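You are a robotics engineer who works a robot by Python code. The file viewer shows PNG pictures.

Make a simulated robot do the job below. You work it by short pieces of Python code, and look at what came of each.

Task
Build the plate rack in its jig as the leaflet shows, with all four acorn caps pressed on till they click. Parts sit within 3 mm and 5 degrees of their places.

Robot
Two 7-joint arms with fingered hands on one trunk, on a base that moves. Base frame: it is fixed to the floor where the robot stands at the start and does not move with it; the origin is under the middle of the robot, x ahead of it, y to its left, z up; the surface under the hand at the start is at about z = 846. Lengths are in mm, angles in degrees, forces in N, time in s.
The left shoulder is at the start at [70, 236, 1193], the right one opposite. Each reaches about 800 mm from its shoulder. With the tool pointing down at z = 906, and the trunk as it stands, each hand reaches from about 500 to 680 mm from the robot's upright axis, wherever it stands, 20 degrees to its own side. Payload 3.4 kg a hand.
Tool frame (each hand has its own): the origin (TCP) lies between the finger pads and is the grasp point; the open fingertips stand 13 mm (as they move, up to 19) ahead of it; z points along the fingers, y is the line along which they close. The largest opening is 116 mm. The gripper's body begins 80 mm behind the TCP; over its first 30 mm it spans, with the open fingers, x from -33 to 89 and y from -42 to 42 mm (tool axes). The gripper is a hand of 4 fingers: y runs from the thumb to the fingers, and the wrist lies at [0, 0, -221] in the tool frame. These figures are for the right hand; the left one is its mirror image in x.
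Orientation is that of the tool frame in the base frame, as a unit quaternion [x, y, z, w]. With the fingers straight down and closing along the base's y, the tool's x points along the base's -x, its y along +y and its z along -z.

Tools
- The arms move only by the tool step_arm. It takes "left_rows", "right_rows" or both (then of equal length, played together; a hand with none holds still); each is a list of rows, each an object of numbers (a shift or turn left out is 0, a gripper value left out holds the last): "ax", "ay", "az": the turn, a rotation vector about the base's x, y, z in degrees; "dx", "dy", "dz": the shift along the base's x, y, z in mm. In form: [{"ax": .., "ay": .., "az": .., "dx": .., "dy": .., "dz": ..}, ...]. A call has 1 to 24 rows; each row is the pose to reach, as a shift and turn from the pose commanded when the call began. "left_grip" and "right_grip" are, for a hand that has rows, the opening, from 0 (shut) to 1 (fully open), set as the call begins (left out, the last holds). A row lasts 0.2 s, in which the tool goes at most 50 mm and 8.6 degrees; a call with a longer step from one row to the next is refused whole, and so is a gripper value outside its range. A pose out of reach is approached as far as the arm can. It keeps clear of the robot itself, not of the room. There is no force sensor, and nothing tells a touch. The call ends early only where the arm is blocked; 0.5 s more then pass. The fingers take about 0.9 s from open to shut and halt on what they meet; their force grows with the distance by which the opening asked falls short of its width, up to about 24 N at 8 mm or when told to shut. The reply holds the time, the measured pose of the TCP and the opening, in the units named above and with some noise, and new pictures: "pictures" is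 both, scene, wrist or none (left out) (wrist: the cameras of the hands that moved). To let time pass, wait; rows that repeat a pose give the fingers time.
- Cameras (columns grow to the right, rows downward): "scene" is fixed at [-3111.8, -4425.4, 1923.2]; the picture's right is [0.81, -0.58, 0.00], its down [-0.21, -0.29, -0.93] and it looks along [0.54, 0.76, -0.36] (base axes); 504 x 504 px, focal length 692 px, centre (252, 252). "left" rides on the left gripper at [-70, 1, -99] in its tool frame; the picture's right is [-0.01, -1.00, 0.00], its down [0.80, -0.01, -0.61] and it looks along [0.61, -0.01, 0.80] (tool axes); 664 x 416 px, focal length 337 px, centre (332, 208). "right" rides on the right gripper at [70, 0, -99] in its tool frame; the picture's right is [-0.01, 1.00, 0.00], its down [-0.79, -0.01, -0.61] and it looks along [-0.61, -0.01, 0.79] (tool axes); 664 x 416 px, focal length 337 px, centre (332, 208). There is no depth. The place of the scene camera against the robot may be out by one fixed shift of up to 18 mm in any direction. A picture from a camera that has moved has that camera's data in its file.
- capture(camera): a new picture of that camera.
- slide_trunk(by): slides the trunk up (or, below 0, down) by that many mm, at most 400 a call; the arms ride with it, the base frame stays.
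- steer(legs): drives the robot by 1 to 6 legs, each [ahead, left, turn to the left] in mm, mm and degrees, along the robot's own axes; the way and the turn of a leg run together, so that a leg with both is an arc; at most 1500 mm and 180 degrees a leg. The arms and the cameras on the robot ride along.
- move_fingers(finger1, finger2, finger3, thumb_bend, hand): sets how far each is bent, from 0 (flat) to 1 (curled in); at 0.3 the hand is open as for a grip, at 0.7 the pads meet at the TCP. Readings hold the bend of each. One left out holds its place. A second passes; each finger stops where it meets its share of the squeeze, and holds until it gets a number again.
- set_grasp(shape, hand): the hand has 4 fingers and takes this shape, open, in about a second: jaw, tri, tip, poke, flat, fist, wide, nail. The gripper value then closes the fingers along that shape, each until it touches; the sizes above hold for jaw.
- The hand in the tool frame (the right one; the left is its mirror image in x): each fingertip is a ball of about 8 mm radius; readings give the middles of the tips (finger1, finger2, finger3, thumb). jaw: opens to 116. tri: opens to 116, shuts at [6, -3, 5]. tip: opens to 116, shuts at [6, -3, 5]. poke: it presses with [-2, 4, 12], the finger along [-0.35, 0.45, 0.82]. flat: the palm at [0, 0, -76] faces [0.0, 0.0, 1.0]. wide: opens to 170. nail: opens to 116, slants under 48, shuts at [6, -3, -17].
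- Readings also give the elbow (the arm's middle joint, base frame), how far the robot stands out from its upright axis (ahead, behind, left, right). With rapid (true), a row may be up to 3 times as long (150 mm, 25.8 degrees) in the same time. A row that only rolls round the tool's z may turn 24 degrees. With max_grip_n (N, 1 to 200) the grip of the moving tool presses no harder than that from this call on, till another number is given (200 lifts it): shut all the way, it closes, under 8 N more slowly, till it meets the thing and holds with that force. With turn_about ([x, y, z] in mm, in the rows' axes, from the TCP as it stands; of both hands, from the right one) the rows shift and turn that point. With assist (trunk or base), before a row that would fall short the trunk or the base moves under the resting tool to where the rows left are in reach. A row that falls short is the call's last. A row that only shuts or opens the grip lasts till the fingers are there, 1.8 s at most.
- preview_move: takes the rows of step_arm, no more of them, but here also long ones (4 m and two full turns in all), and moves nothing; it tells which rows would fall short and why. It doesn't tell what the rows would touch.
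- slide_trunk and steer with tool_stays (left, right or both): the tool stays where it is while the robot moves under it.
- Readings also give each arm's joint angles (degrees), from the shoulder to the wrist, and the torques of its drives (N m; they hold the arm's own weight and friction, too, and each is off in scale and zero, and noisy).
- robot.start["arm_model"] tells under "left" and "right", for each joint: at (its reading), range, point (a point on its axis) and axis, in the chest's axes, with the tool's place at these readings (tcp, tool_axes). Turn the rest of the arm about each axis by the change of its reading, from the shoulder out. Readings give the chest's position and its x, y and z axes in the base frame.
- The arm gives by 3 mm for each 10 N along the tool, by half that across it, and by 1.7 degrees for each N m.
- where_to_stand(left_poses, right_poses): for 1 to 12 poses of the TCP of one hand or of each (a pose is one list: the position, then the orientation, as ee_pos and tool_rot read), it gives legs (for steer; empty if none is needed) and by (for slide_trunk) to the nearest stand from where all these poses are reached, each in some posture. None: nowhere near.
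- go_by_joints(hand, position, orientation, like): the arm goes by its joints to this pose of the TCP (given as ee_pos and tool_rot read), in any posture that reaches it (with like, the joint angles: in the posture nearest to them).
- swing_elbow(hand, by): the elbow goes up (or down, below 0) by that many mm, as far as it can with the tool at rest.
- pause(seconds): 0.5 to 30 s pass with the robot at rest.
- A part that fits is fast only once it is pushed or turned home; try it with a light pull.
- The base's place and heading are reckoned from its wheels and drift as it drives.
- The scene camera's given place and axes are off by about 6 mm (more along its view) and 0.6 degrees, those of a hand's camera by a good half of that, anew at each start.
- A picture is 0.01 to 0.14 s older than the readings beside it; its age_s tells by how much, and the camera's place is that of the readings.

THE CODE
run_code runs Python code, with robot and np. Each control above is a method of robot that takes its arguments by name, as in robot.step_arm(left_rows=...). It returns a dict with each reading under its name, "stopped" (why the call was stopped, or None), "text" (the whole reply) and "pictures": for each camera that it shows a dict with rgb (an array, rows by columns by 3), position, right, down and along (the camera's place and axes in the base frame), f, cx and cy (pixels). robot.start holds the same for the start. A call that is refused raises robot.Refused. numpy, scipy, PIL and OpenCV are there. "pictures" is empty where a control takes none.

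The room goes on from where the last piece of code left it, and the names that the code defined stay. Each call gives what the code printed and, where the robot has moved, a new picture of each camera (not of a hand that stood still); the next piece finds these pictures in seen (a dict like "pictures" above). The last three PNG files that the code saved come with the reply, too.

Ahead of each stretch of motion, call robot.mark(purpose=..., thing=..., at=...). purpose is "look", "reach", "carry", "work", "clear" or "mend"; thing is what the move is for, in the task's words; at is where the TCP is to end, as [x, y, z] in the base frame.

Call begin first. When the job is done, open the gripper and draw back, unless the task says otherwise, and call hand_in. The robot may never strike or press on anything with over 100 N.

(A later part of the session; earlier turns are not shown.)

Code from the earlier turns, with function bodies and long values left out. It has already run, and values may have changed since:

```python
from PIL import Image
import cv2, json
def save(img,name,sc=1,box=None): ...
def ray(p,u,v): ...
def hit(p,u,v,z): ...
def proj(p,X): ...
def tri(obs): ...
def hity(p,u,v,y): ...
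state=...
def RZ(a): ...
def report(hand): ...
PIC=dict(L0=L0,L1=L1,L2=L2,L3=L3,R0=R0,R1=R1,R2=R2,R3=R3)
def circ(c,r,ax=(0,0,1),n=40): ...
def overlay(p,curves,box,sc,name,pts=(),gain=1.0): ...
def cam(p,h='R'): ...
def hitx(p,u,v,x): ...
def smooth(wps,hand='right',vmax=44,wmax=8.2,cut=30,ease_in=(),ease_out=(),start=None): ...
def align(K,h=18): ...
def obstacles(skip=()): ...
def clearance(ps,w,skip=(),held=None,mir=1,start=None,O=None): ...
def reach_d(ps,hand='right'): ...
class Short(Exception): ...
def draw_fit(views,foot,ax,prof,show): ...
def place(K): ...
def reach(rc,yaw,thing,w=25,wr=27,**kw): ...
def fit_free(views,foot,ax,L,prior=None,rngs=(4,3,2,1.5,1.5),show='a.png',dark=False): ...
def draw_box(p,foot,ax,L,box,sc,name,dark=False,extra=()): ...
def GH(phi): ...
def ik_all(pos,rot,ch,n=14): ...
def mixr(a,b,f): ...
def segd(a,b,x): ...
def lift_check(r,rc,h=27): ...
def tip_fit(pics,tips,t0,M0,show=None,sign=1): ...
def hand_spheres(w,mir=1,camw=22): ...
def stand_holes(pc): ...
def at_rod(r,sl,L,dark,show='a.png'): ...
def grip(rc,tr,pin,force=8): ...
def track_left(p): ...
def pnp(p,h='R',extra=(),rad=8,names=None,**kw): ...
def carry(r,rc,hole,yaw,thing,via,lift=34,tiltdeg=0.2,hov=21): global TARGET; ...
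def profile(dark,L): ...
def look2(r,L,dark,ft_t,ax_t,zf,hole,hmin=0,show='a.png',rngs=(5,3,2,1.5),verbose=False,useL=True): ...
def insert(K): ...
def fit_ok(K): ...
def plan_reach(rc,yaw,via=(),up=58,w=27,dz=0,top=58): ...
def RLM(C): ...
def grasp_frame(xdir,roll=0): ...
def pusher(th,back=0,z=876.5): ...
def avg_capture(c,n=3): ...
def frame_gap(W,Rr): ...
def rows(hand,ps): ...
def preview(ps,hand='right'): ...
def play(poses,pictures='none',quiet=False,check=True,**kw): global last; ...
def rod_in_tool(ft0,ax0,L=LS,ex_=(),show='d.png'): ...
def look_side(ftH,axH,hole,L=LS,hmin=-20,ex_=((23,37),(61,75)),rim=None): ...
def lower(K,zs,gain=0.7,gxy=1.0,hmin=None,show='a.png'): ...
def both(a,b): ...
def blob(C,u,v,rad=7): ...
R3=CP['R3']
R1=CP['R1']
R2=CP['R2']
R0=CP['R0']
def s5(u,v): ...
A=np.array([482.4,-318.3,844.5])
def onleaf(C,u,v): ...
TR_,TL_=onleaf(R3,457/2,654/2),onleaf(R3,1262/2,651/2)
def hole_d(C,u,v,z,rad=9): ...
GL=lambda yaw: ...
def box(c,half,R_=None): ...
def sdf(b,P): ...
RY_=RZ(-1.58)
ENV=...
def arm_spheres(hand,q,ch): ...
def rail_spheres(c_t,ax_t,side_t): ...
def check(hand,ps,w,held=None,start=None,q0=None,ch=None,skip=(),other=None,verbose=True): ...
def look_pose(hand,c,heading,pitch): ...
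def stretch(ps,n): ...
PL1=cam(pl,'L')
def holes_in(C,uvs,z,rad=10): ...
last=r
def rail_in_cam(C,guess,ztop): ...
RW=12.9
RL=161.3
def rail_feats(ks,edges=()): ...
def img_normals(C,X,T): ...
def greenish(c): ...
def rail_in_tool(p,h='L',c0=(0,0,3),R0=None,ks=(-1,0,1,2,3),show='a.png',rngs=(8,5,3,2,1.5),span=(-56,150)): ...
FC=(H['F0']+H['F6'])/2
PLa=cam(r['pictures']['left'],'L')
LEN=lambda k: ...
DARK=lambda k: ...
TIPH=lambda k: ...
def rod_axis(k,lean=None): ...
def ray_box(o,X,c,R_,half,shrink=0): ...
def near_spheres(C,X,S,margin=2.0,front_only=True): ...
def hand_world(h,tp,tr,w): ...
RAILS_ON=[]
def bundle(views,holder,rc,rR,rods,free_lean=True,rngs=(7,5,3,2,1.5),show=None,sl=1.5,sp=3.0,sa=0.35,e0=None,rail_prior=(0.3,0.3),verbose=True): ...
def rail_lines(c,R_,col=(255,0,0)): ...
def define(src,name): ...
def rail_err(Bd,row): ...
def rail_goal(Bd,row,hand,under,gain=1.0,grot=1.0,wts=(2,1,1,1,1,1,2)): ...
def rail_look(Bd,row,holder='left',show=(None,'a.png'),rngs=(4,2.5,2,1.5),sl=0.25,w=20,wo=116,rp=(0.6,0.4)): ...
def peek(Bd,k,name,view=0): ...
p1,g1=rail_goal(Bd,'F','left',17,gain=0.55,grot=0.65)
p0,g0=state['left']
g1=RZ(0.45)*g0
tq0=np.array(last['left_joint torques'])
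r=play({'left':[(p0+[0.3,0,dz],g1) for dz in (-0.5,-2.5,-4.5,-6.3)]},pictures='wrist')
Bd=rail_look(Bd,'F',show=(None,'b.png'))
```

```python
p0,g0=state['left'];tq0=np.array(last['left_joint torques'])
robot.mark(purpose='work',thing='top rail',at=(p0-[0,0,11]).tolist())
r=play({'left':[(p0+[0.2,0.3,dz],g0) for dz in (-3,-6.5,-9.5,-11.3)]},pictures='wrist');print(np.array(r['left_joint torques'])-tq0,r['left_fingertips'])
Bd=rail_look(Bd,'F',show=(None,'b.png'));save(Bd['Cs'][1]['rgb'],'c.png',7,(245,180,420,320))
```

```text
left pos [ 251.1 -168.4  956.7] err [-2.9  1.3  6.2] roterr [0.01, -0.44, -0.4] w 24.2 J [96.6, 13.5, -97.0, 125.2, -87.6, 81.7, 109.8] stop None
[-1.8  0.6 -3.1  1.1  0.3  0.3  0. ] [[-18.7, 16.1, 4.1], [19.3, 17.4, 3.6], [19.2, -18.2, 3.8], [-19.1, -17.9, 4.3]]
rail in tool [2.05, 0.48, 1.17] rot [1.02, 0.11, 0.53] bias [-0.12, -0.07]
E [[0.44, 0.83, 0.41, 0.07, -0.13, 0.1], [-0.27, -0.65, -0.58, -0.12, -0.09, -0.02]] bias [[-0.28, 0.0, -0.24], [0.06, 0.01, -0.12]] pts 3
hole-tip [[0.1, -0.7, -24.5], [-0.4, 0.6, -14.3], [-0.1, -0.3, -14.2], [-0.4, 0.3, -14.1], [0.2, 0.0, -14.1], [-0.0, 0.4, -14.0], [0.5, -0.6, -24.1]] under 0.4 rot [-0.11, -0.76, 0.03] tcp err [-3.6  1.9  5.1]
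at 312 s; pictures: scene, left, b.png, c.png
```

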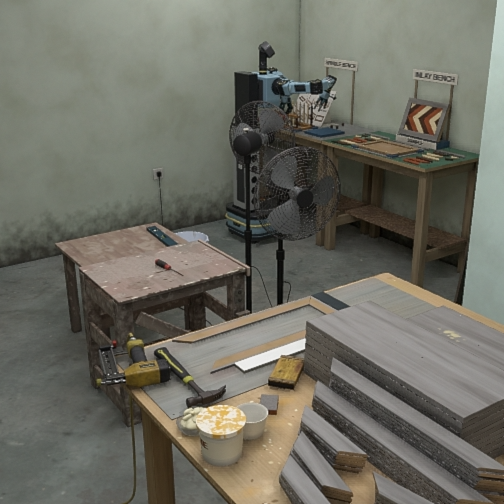

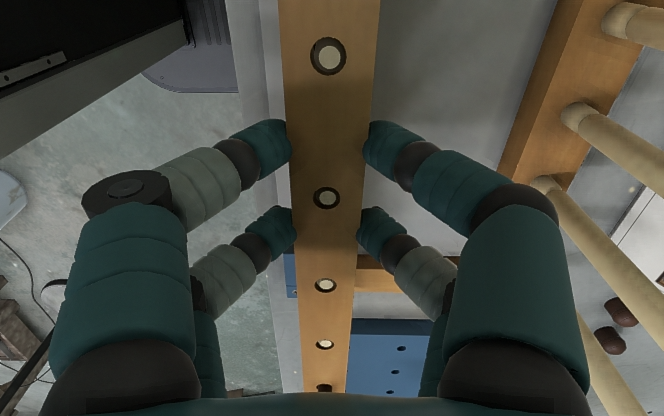

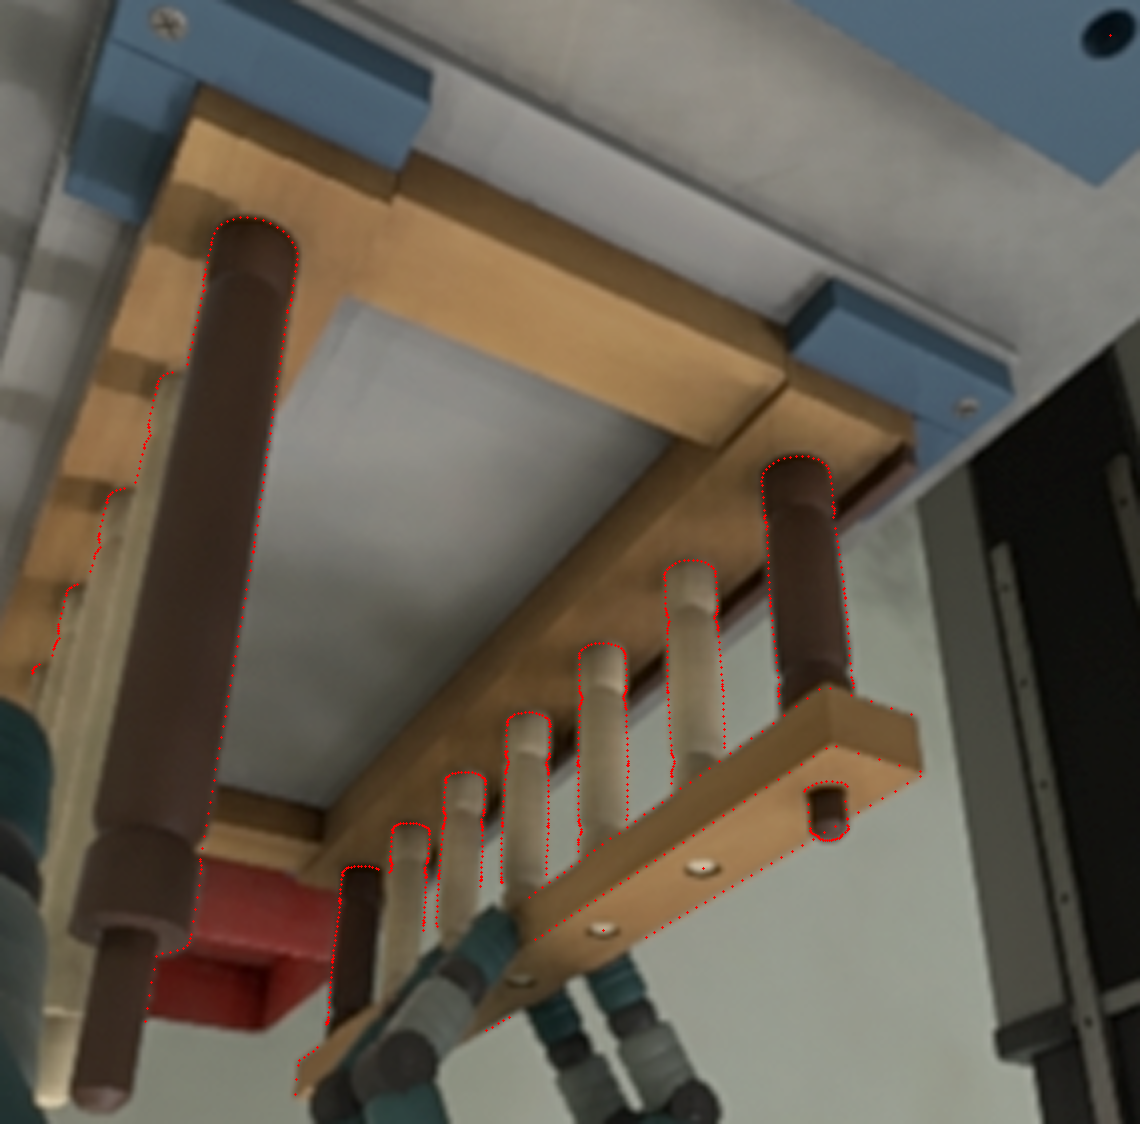

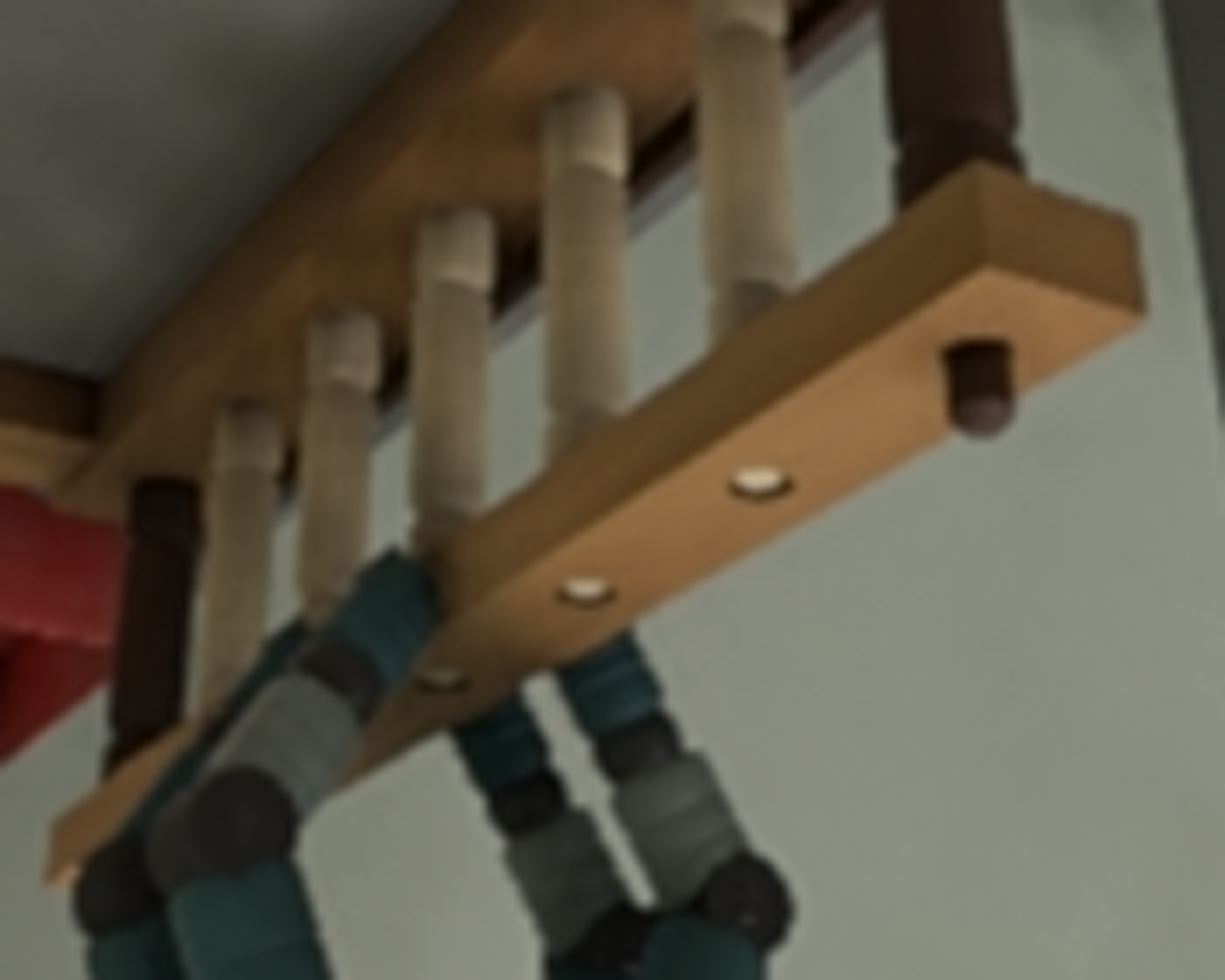

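```python
RAILS_ON.append((Bd['c'].copy(),Bd['R']));BF=Bd
def az_line(C,pts):
    out=[]
    for u,v in pts:
        o,d=ray(C,u,v);out.append(np.arctan2(d[1],d[0]))
    return np.array(C['position'][:2]),np.array(out)
def boost(img,box,sc,lo=None):
    a=img[box[1]:box[3],box[0]:box[2]].astype(float);g=a.mean(2);l,h=np.percentile(g,[8,97]);a=np.clip((a-l)/(h-l),0,1)*255
    return cv2.resize(a.astype(np.uint8),None,fx=sc,fy=sc,interpolation=cv2.INTER_CUBIC)
Image.fromarray(boost(PIC['R3']['rgb'],(604,150,664,290),8)).save('a.png')
Image.fromarray(boost(PL1['rgb'],(380,165,450,390),5)).save('b.png')
save(PLa['rgb'],'c.png',2)
```

```text
at 312 s; pictures: a.png, b.png, c.png
```

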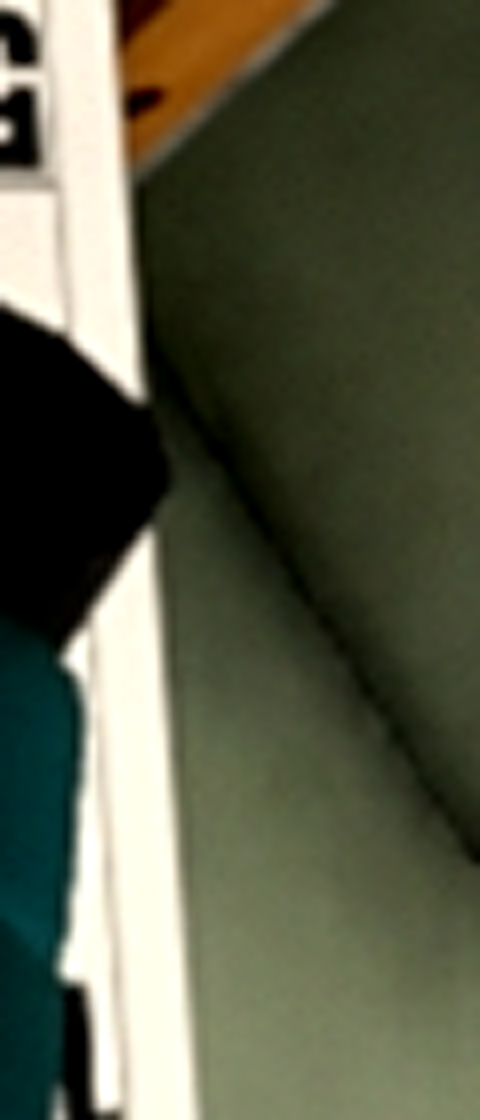

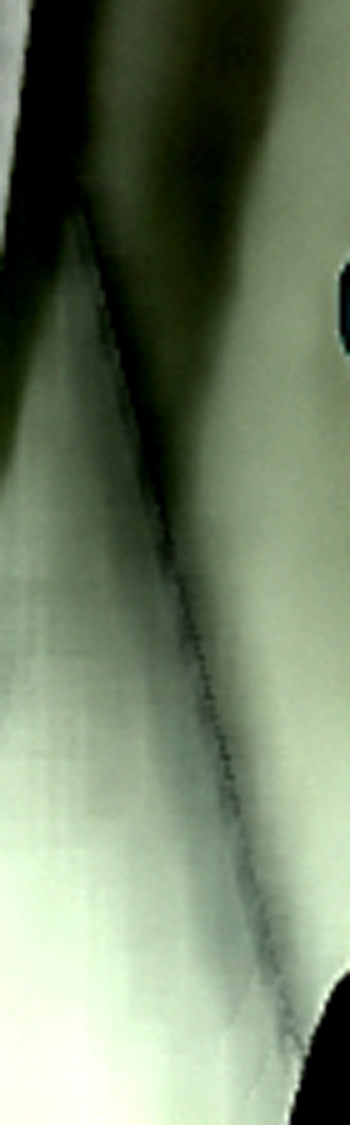

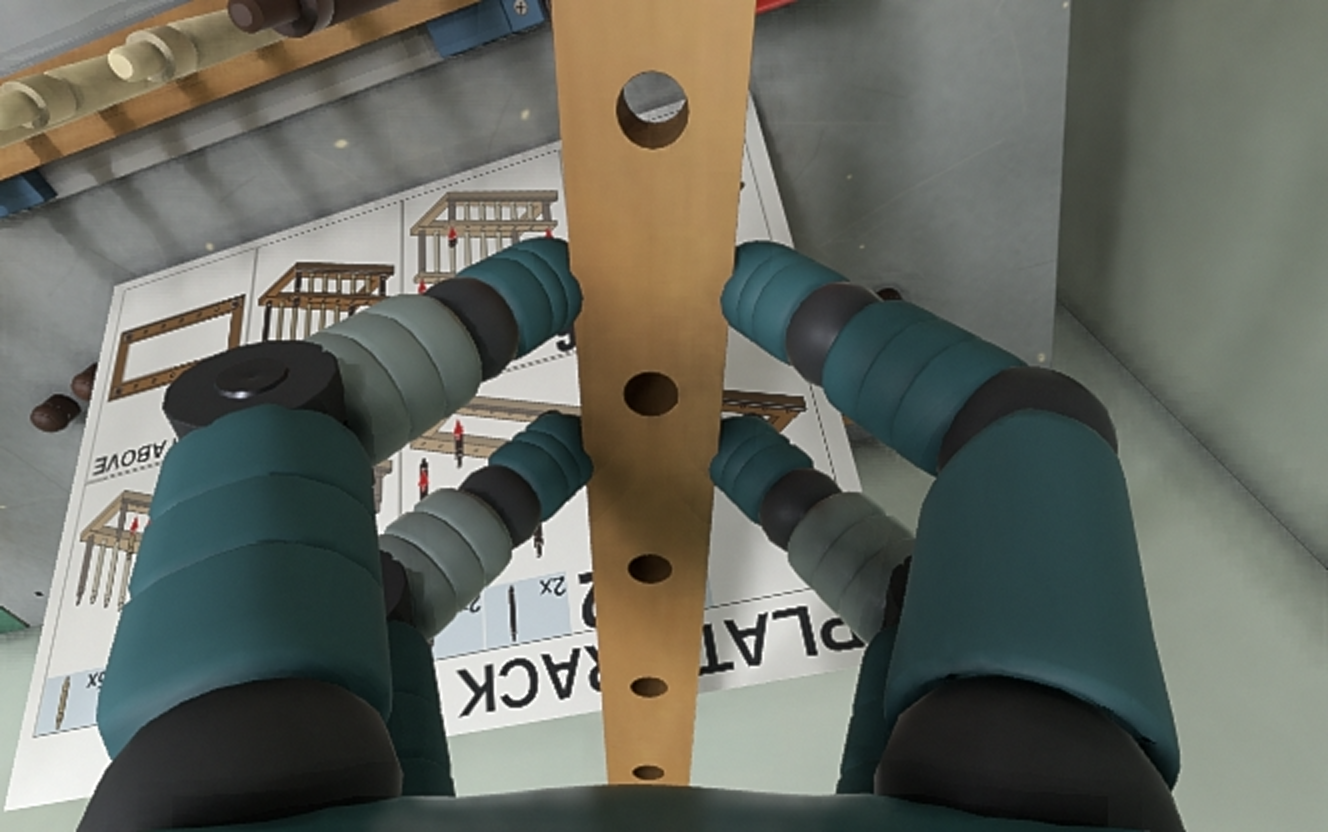

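```python
Ls=[az_line(R3,[(604+200/8,150+430/8),(604+330/8,150+630/8),(604+470/8,150+850/8)]),az_line(PL1,[(380+110/5,165+330/5),(380+200/5,165+670/5),(380+290/5,165+1030/5)]),az_line(PLa,[(1075/2,315/2),(1200/2,442/2),(1320/2,563/2)])]
print([np.degrees(a).round(2).tolist() for o,a in Ls])
def inter(Ls):
    A_=np.array([[-np.sin(a.mean()),np.cos(a.mean())] for o,a in Ls]);b=np.array([A_[i]@Ls[i][0] for i in range(len(Ls))]);return np.linalg.lstsq(A_,b,rcond=None)[0]
print(inter(Ls[:2]),inter(Ls[1:]),inter(Ls))
print('post',tri([(R1,598/2,578/2),(R2,765/2,635/2),(R0,637/2,645/2)]))
C=Bd['Cs'][1];S=hand_spheres(20,-1);S=S[S[:,2]>-85];W=Bd['tp']+Bd['tr'].apply(S[:,:3]);o=np.array(C['position'])
im=overlay(C,[(circ(w,s[3],(o-w)/np.linalg.norm(o-w)),(255,0,0)) for w,s in list(zip(W,S))[::7]+list(zip(W,S))[6::7]],(250,230,400,380),7,None,gain=1.4);Image.fromarray(im).save('a.png')
```

```text
[[47.0, 47.03, 47.04], [16.58, 16.72, 16.65], [33.03, 32.9, 32.85]]
[779.8 321.7] [785.9 323.5] [780.3 321.2]
post (array([ 746.2, -374.4,  847.8]), [[-0.2, 0.4], [-0.0, 0.0], [0.2, -0.5]])
at 312 s; pictures: a.png
```

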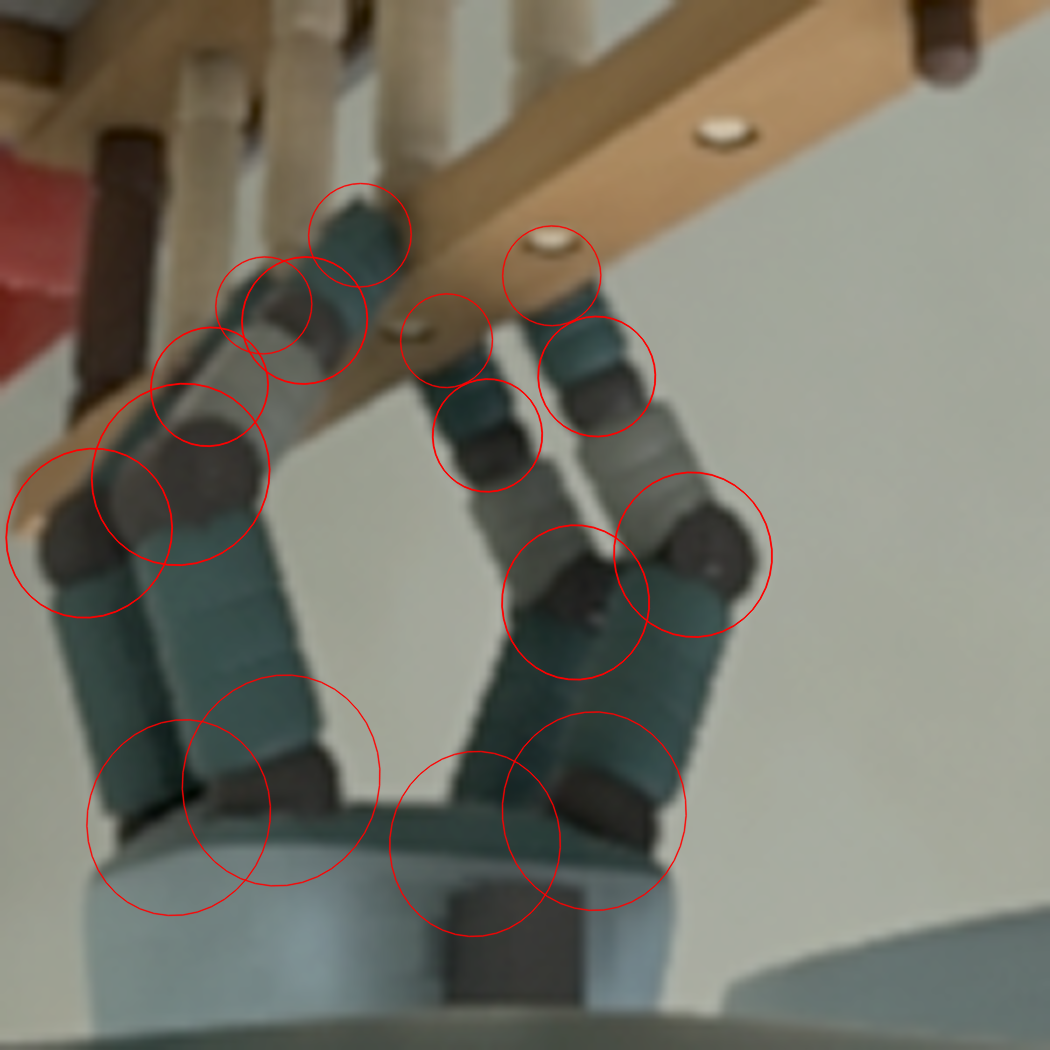

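```python
ims=[robot.capture(camera='scene')['pictures']['scene'] for i in range(12)];S=dict(ims[-1]);S['rgb']=np.mean([i['rgb'] for i in ims],0).round().astype(np.uint8)
K3=[TL_,TR_,A,np.array([663.6,-377.5,849]),np.array([536.7,-385,849]),np.array([549.6,-436,849])]
print((proj(S,K3)-[200,30])*5)
img=np.clip((S['rgb']/255.)**0.7*290,0,255).astype(np.uint8)
save(img,'a.png',7,(205,110,365,260))
save(img,'b.png',6,(300,110,490,290))
save(np.clip(Bd['Cs'][1]['rgb']*1.4,0,255).astype(np.uint8),'c.png',4,(370,40,664,416))
```

```text
[[510.1 307.5]
 [675.2 338.3]
 [594.3 512.2]
 [705.4 502.3]
 [648.6 512.2]
 [676.6 516.5]]
at 312 s; pictures: a.png, b.png, c.png
```

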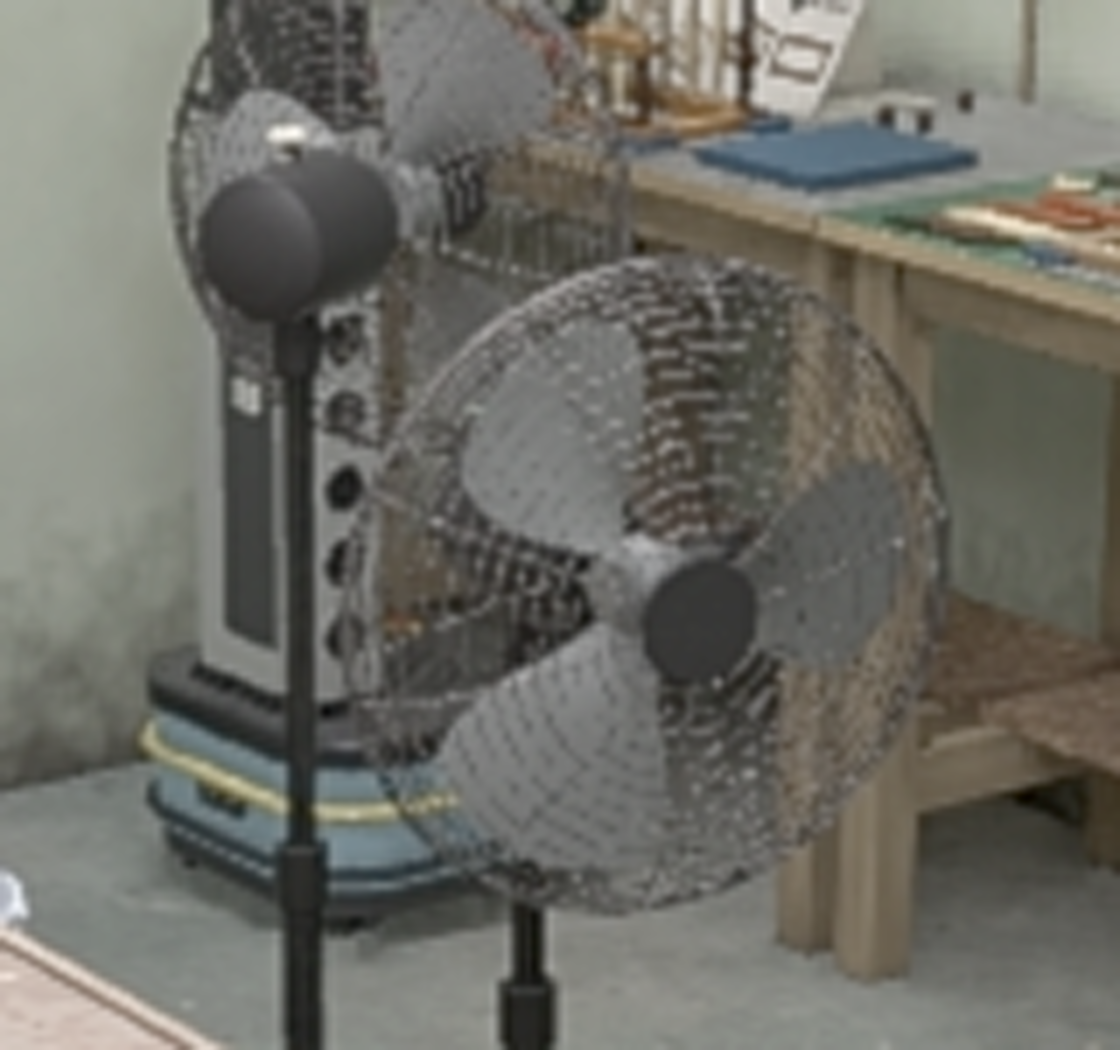

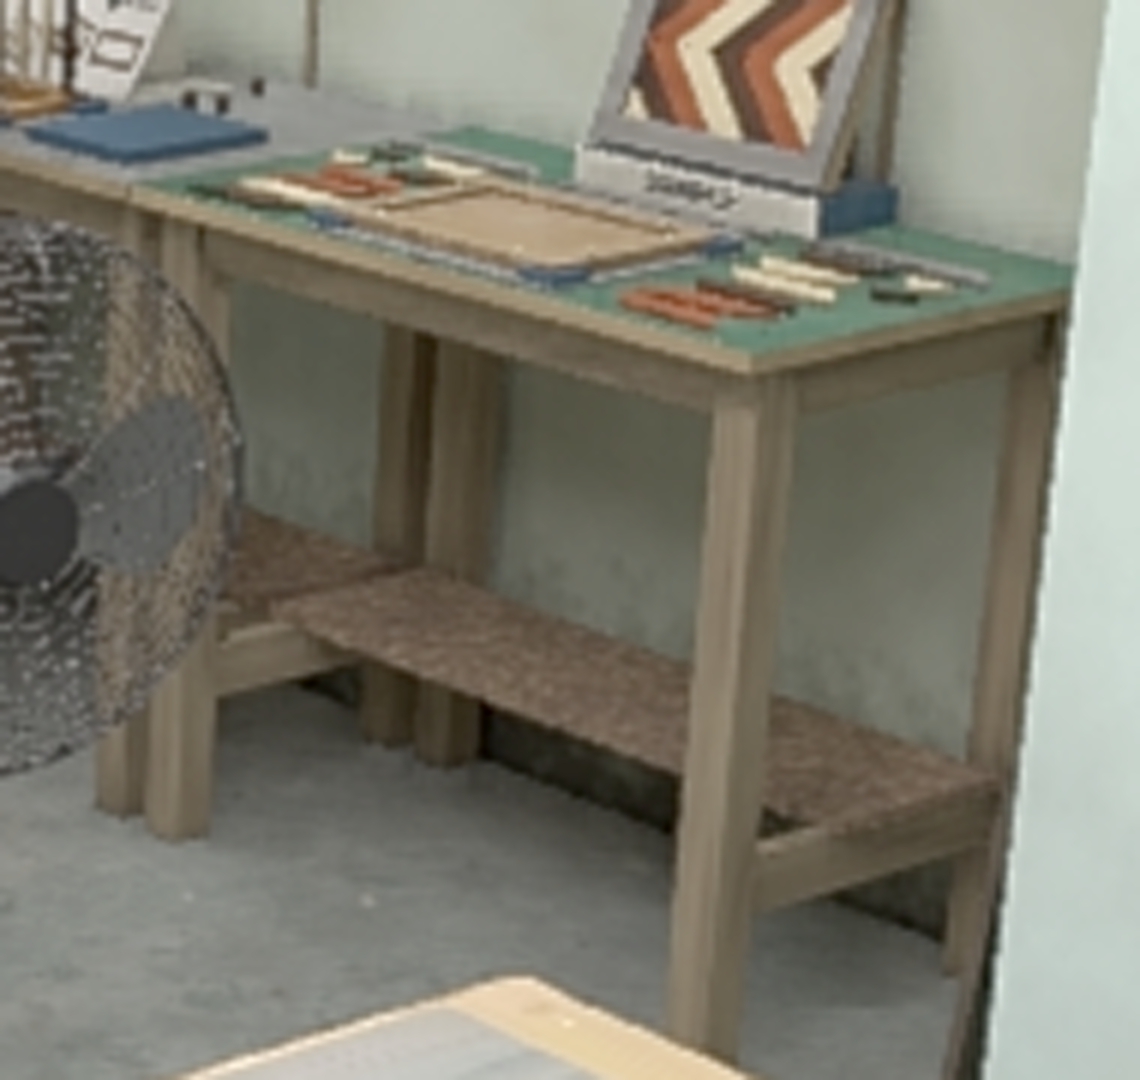

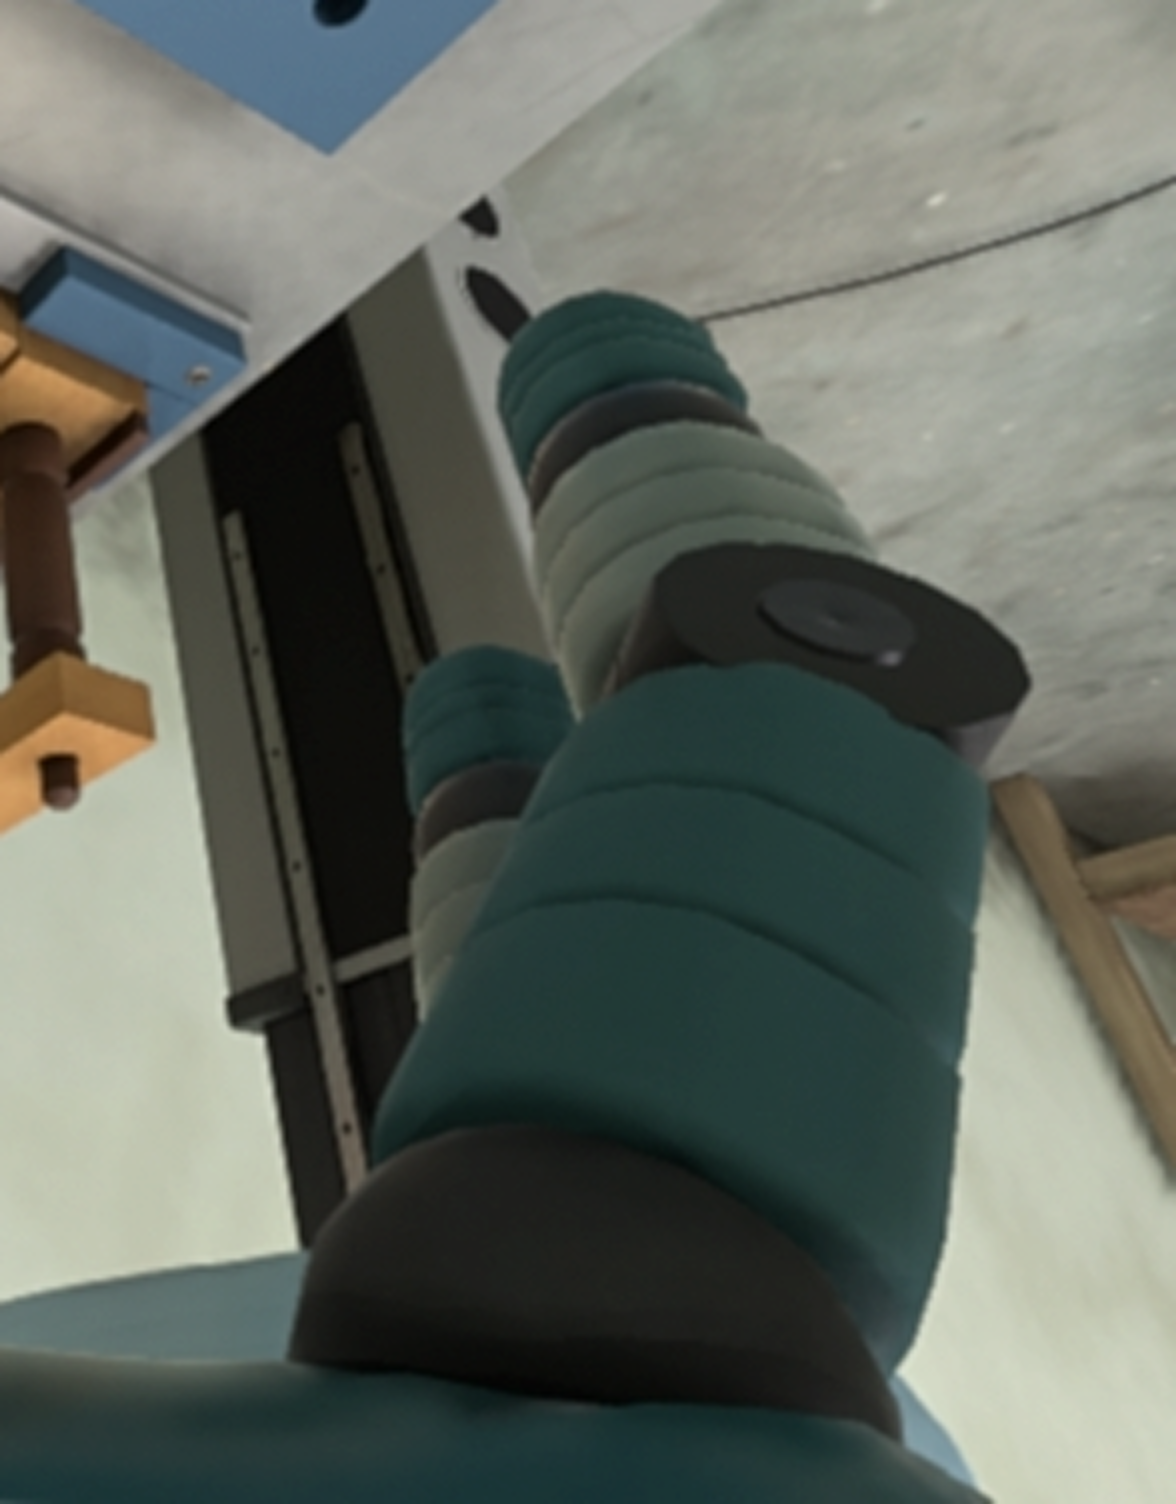

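```python
S2=dict(S);S2['cx']=S['cx']+1.8;S2['cy']=S['cy']-6.0
s6=lambda u,v:(300+u/6,110+v/6);s7=lambda u,v:(205+u/7,110+v/7)
for nm,uv in [('my leg: front-left corner',(96,806)),('my leg: front-right',(118,815)),('inlay leg fl',(148,829)),('inlay leg fr',(173,839)),('inlay leg br',(208,832)),('back leg fr',(384,744)),('inlay back fr',(440,766))]: print(nm,hit(S2,*s6(*uv),-3.7))
print('top junction',hit(S2,*s6(128,182),838),'inlay corner',hit(S2,*s6(752,352),838))
for y in (-650,-670,-690): print(y,'shelf corner',hity(S2,*s6(272,606),y),'rail top at leg',hity(S2,*s6(218,645),y),hity(S2,*s6(218,697),y))
for z in (230,245,260): print(z,'shelf front',hit(S2,*s6(272,606),z),hit(S2,*s6(680,758),z),'right end',hit(S2,*s6(820,832),z))
print('base',hitx(S2,*s7(150,670),-260),hity(S2,*s7(400,820),-390),hity(S2,*s7(400,760),-385),hit(S2,*s7(340,925),0))
C=Bd['Cs'][1];print('chest',[hitx(C,370+u/4,40+v/4,x).round() for x in (80,110) for u,v in [(0,1303),(300,1250)]],'column',[hity(C,370+150/4,40+470/4,-40).round(),hity(C,370+430/4,40+250/4,-255).round()])
print(robot.where_to_stand(left_poses=[[730,130,862,*GL(178.4).as_quat()],[711,255,862,*GL(178.4).as_quat()],[711,152,856,*GL(88.4).as_quat()]])['text'])
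```

```text
my leg: front-left corner [ 225.3 -605.4   -3.7]
my leg: front-right [ 227.2 -646.9   -3.7]
inlay leg fl [ 225.7 -707.5   -3.7]
inlay leg fr [ 228.3 -752.7   -3.7]
inlay leg br [ 281.1 -760.2   -3.7]
back leg fr [ 695.4 -652.9   -3.7]
inlay back fr [ 695.8 -758.6   -3.7]
top junction [ 174.4 -682.8  838. ] inlay corner [  165.2 -1668.4   838. ]
-650 shelf corner [ 478.1 -650.   233.3] rail top at leg [ 385.9 -650.   197.8] [ 390.  -650.   125.5]
-670 shelf corner [ 459.1 -670.   242.3] rail top at leg [ 367.4 -670.   206.9] [ 371.5 -670.   135. ]
-690 shelf corner [ 440.1 -690.   251.2] rail top at leg [ 348.8 -690.   216.1] [ 352.9 -690.   144.6]
230 shelf front [ 485.2 -642.6  230. ] [  483.3 -1348.7   230. ] right end [  428.9 -1605.9   230. ]
245 shelf front [ 453.3 -676.1  245. ] [  451.4 -1376.    245. ] right end [  397.5 -1630.9   245. ]
260 shelf front [ 421.5 -709.6  260. ] [  419.6 -1403.2   260. ] right end [  366.1 -1655.9   260. ]
base [-260.   -80.   266.2] [-138.8 -390.   151.7] [-135.5 -385.   219.1] [-148.2 -290.1    0. ]
chest [array([  80.,  -46., 1032.]), array([  80., -204., 1031.]), array([ 110.,  -89., 1037.]), array([ 110., -232., 1036.])] column [array([-76., -40., 550.]), array([ -71., -255.,  565.])]
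legs: [[150.0, 75.0, 0.0], [0.0, 0.0, -15.0]]
by: 0.0
at 312 s; pictures: scene
```

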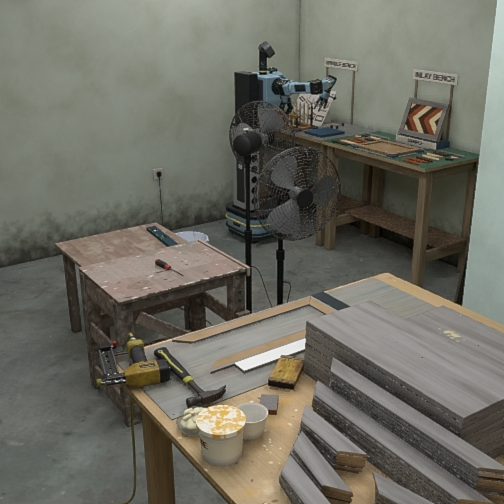

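```python
ENV['wallL']=box([330,334+50,1200],[1500,50,1200],RY_);ENV['wallB']=box([775.5+50,150,1200],[50,1500,1200],RY_)
ENV['sign1']=box([763,-45,1100],[9,10,270],RY_);ENV['sign2']=box([754,-374,1100],[9,10,270],RY_);ENV['sign']=box([755,-210,1400],[12,230,60],RY_)
ENV['strut']=box([632,-115,950],[38,140,110],RY_);ENV['railF']=box(np.r_[FC[:2],947],[RW,RL,7],RY_);ENV['cap4']=box([654,155,851.5],[9.5,9.5,13.5])
p0,g0=state['left'];pr0,gr0=state['right']
psL=smooth([(p0+[0,0,40],g0),(np.array([268,-168,1102]),GL(96))],hand='left',ease_in=(8,16,26),ease_out=(26,14,6),cut=24,vmax=36)
po,go_=look_pose('right',[560-111,-520,1165],120,30)
psR=smooth([(po,go_)],ease_in=(6,10,14),ease_out=(12,8,4),vmax=16);n=max(len(psL),len(psR));psL,psR=stretch(psL,n),stretch(psR,n)
check('left',psL,42,skip=('railF',));check('right',psR,116)
robot.mark(purpose='clear',thing='top rail',at=psL[-1][0].tolist())
play({'left':[state['left']]},left_grip=42/116,quiet=True)
r=play({'left':psL,'right':psR},pictures='wrist')
PLb=cam(avg_capture('left',4),'L');PRb=cam(avg_capture('right',4));save(PLb['rgb'],'a.png',2);save(PRb['rgb'],'b.png',2)
```

```text
left 8 rows; ik err 0.0 q [108.0, 15.0, -79.0, 116.0, -67.0, 95.0, 110.0] 
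   [(('hand', 'F3'), (18.7, [254, -170, 958])), (('hand', 'F4'), (25.0, [254, -170, 958])), (('hand', 'F2'), (27.2, [254, -170, 958])), (('hand', 'F5'), (65.8, [254, -170, 958])), (('hand', 'B3'), (66.8, [254, -170, 981]))]
right 8 rows; ik err 0.0 q [118.0, 70.0, -104.0, 101.0, -56.0, 99.0, 4.0] 
   [(('hand', 'B6'), (56.1, [373, -431, 1029])), (('hand', 'B5'), (100.1, [373, -431, 1029])), (('hand', 'railF'), (135.4, [373, -431, 1029])), (('hand', 'leaflet'), (143.8, [373, -431, 1029])), (('hand', 'B4'), (146.0, [373, -431, 1029]))]
left pos [ 266.3 -165.3 1103.6] err [-1.7  2.7  1.6] roterr [-0.0, -0.0, -0.16] w 42.3 J [108.8, 15.4, -78.5, 117.5, -66.4, 95.5, 111.0] stop None
right pos [ 399.3 -430.3 1099.3] err [-0.3  1.1  0.7] roterr [-0.02, -0.03, 0.07] w 116.0 J [117.0, 70.2, -102.3, 101.5, -55.9, 99.8, 5.5] stop None
at 316 s; pictures: scene, right, left, a.png, b.png
```

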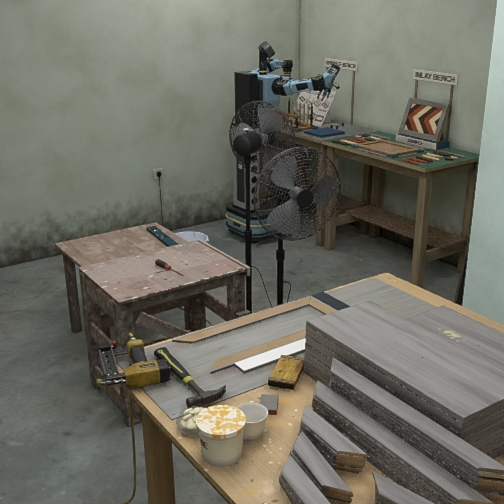

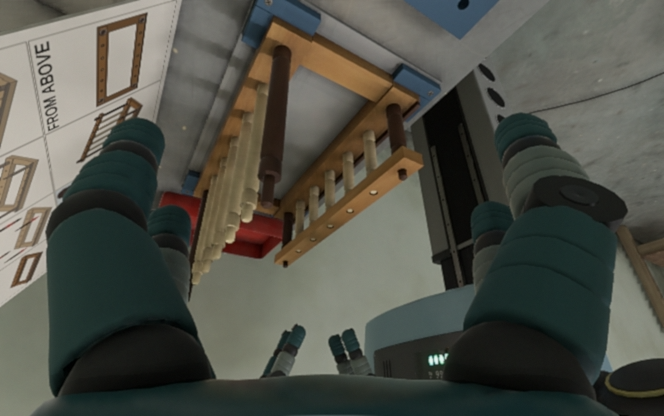

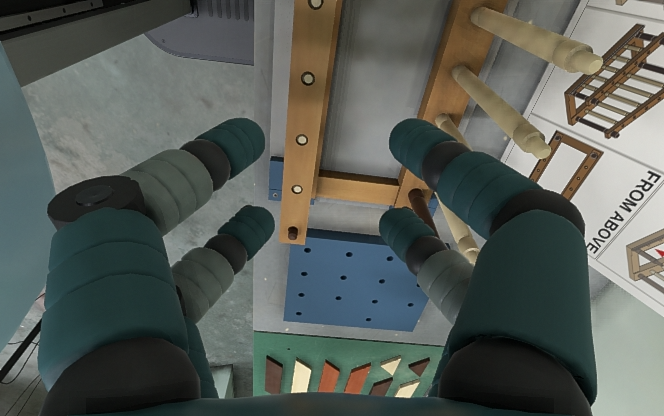

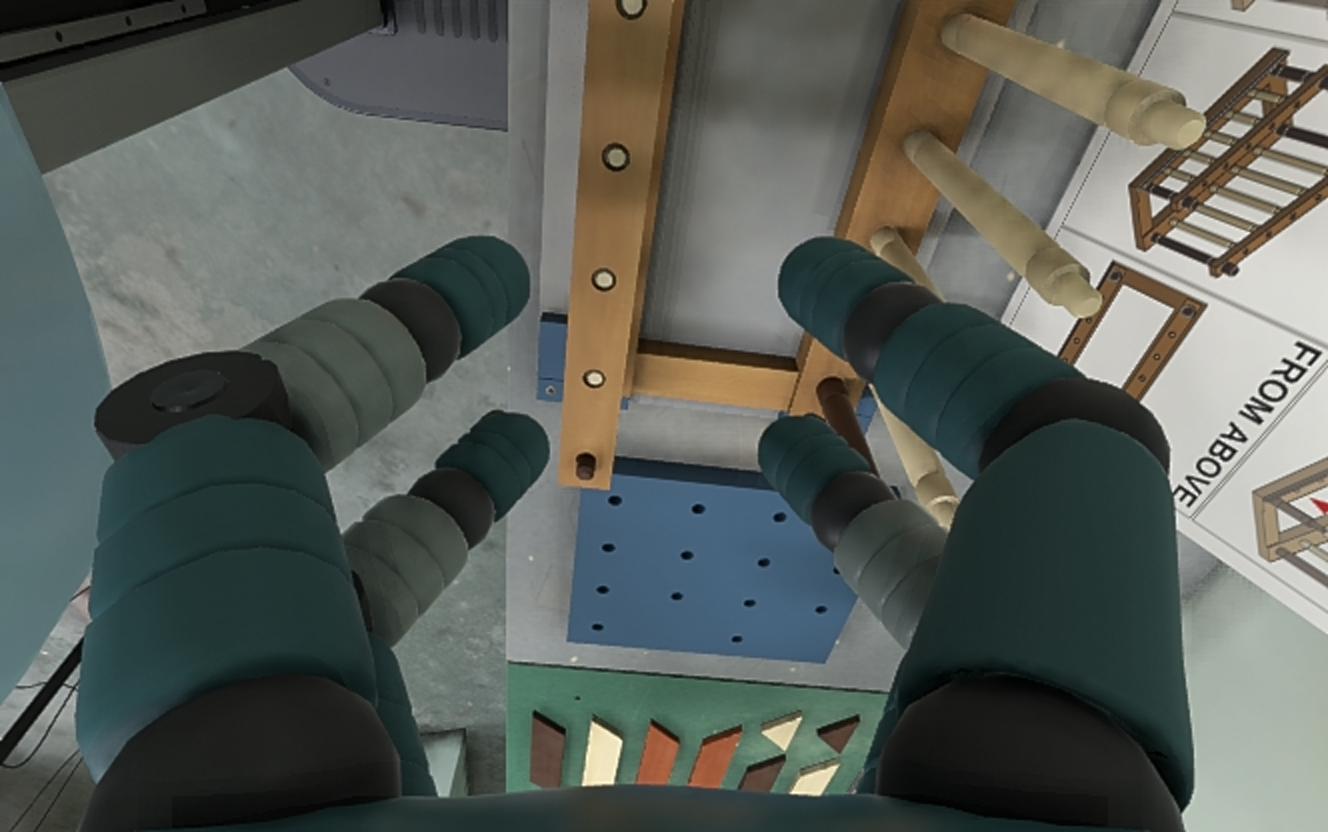

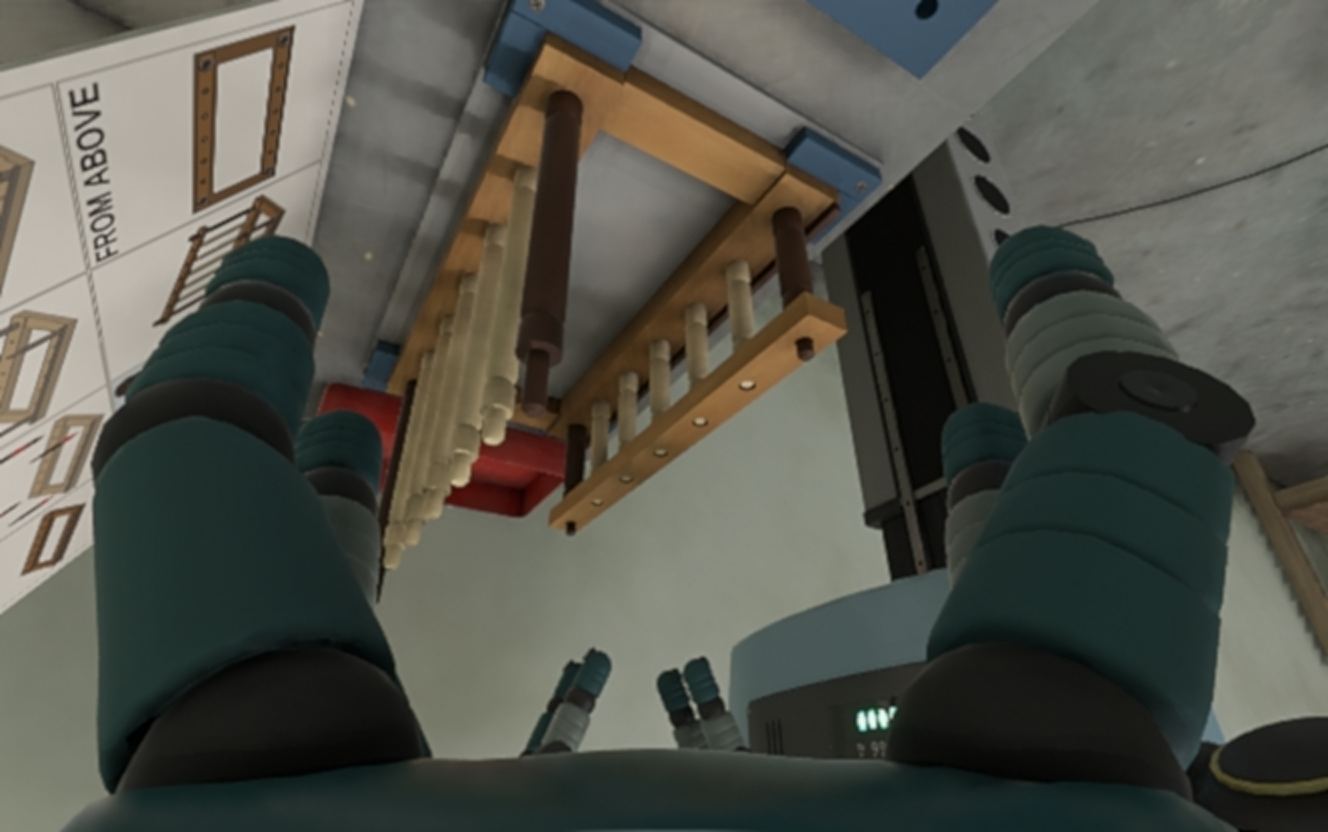

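```python
for z in (1020,1035,1050): print(z,[hit(PLb,u/2,v/2,z)[:2].round() for u,v in [(44,175),(100,350),(80,590)]],[hit(PRb,u/2,v/2,z)[:2].round() for u,v in [(738,645),(800,610),(940,571)]])
```

```text
1020 [array([ 102., -173.]), array([  96., -229.]), array([  42., -354.])] [array([38., 51.]), array([ 70., -84.]), array([  51., -213.])]
1035 [array([ 115., -167.]), array([ 109., -218.]), array([  60., -333.])] [array([80., -8.]), array([ 109., -129.]), array([  92., -245.])]
1050 [array([ 128., -161.]), array([ 123., -207.]), array([  78., -312.])] [array([123., -67.]), array([ 148., -174.]), array([ 133., -277.])]
at 316 s; pictures: none, as the robot has not moved
```

```python
robot.mark(purpose='reach',thing='second top rail',at=[712,140,867])
b0=np.array(last['robot x, y, heading'])
r=robot.steer(legs=[[111,0,0]]);last=r;b1=np.array(r['robot x, y, heading'])
print(r['stopped'],b1,r['left_ee_pos'],r['right_ee_pos'],r['chest position'])
for h in ('left','right'): state[h]=(state[h][0]+np.r_[(b1-b0)[:2],0],state[h][1]);report(h)
PLc=cam(avg_capture('left',4),'L');PRc=cam(avg_capture('right',4));save(PLc['rgb'],'a.png',2);save(PRc['rgb'],'b.png',2)
```

```text
None [  99.4 -150.4   -0. ] [373.3, -165.8, 1104.6] [506.7, -429.0, 1099.4] [103.4, -149.2, 1192.5]
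left pos [ 373.3 -165.8 1104.6] err [0.  5.3 2.6] roterr [-0.0, -0.0, -0.16] w 42.3 J [108.8, 15.4, -78.5, 117.5, -66.4, 95.5, 111.0] stop None
right pos [ 506.7 -429.  1099.4] err [1.8 5.5 0.8] roterr [-0.02, -0.03, 0.07] w 116.0 J [117.0, 70.1, -102.3, 101.4, -55.9, 99.8, 5.5] stop None
at 318 s; pictures: scene, right, left, a.png, b.png
```

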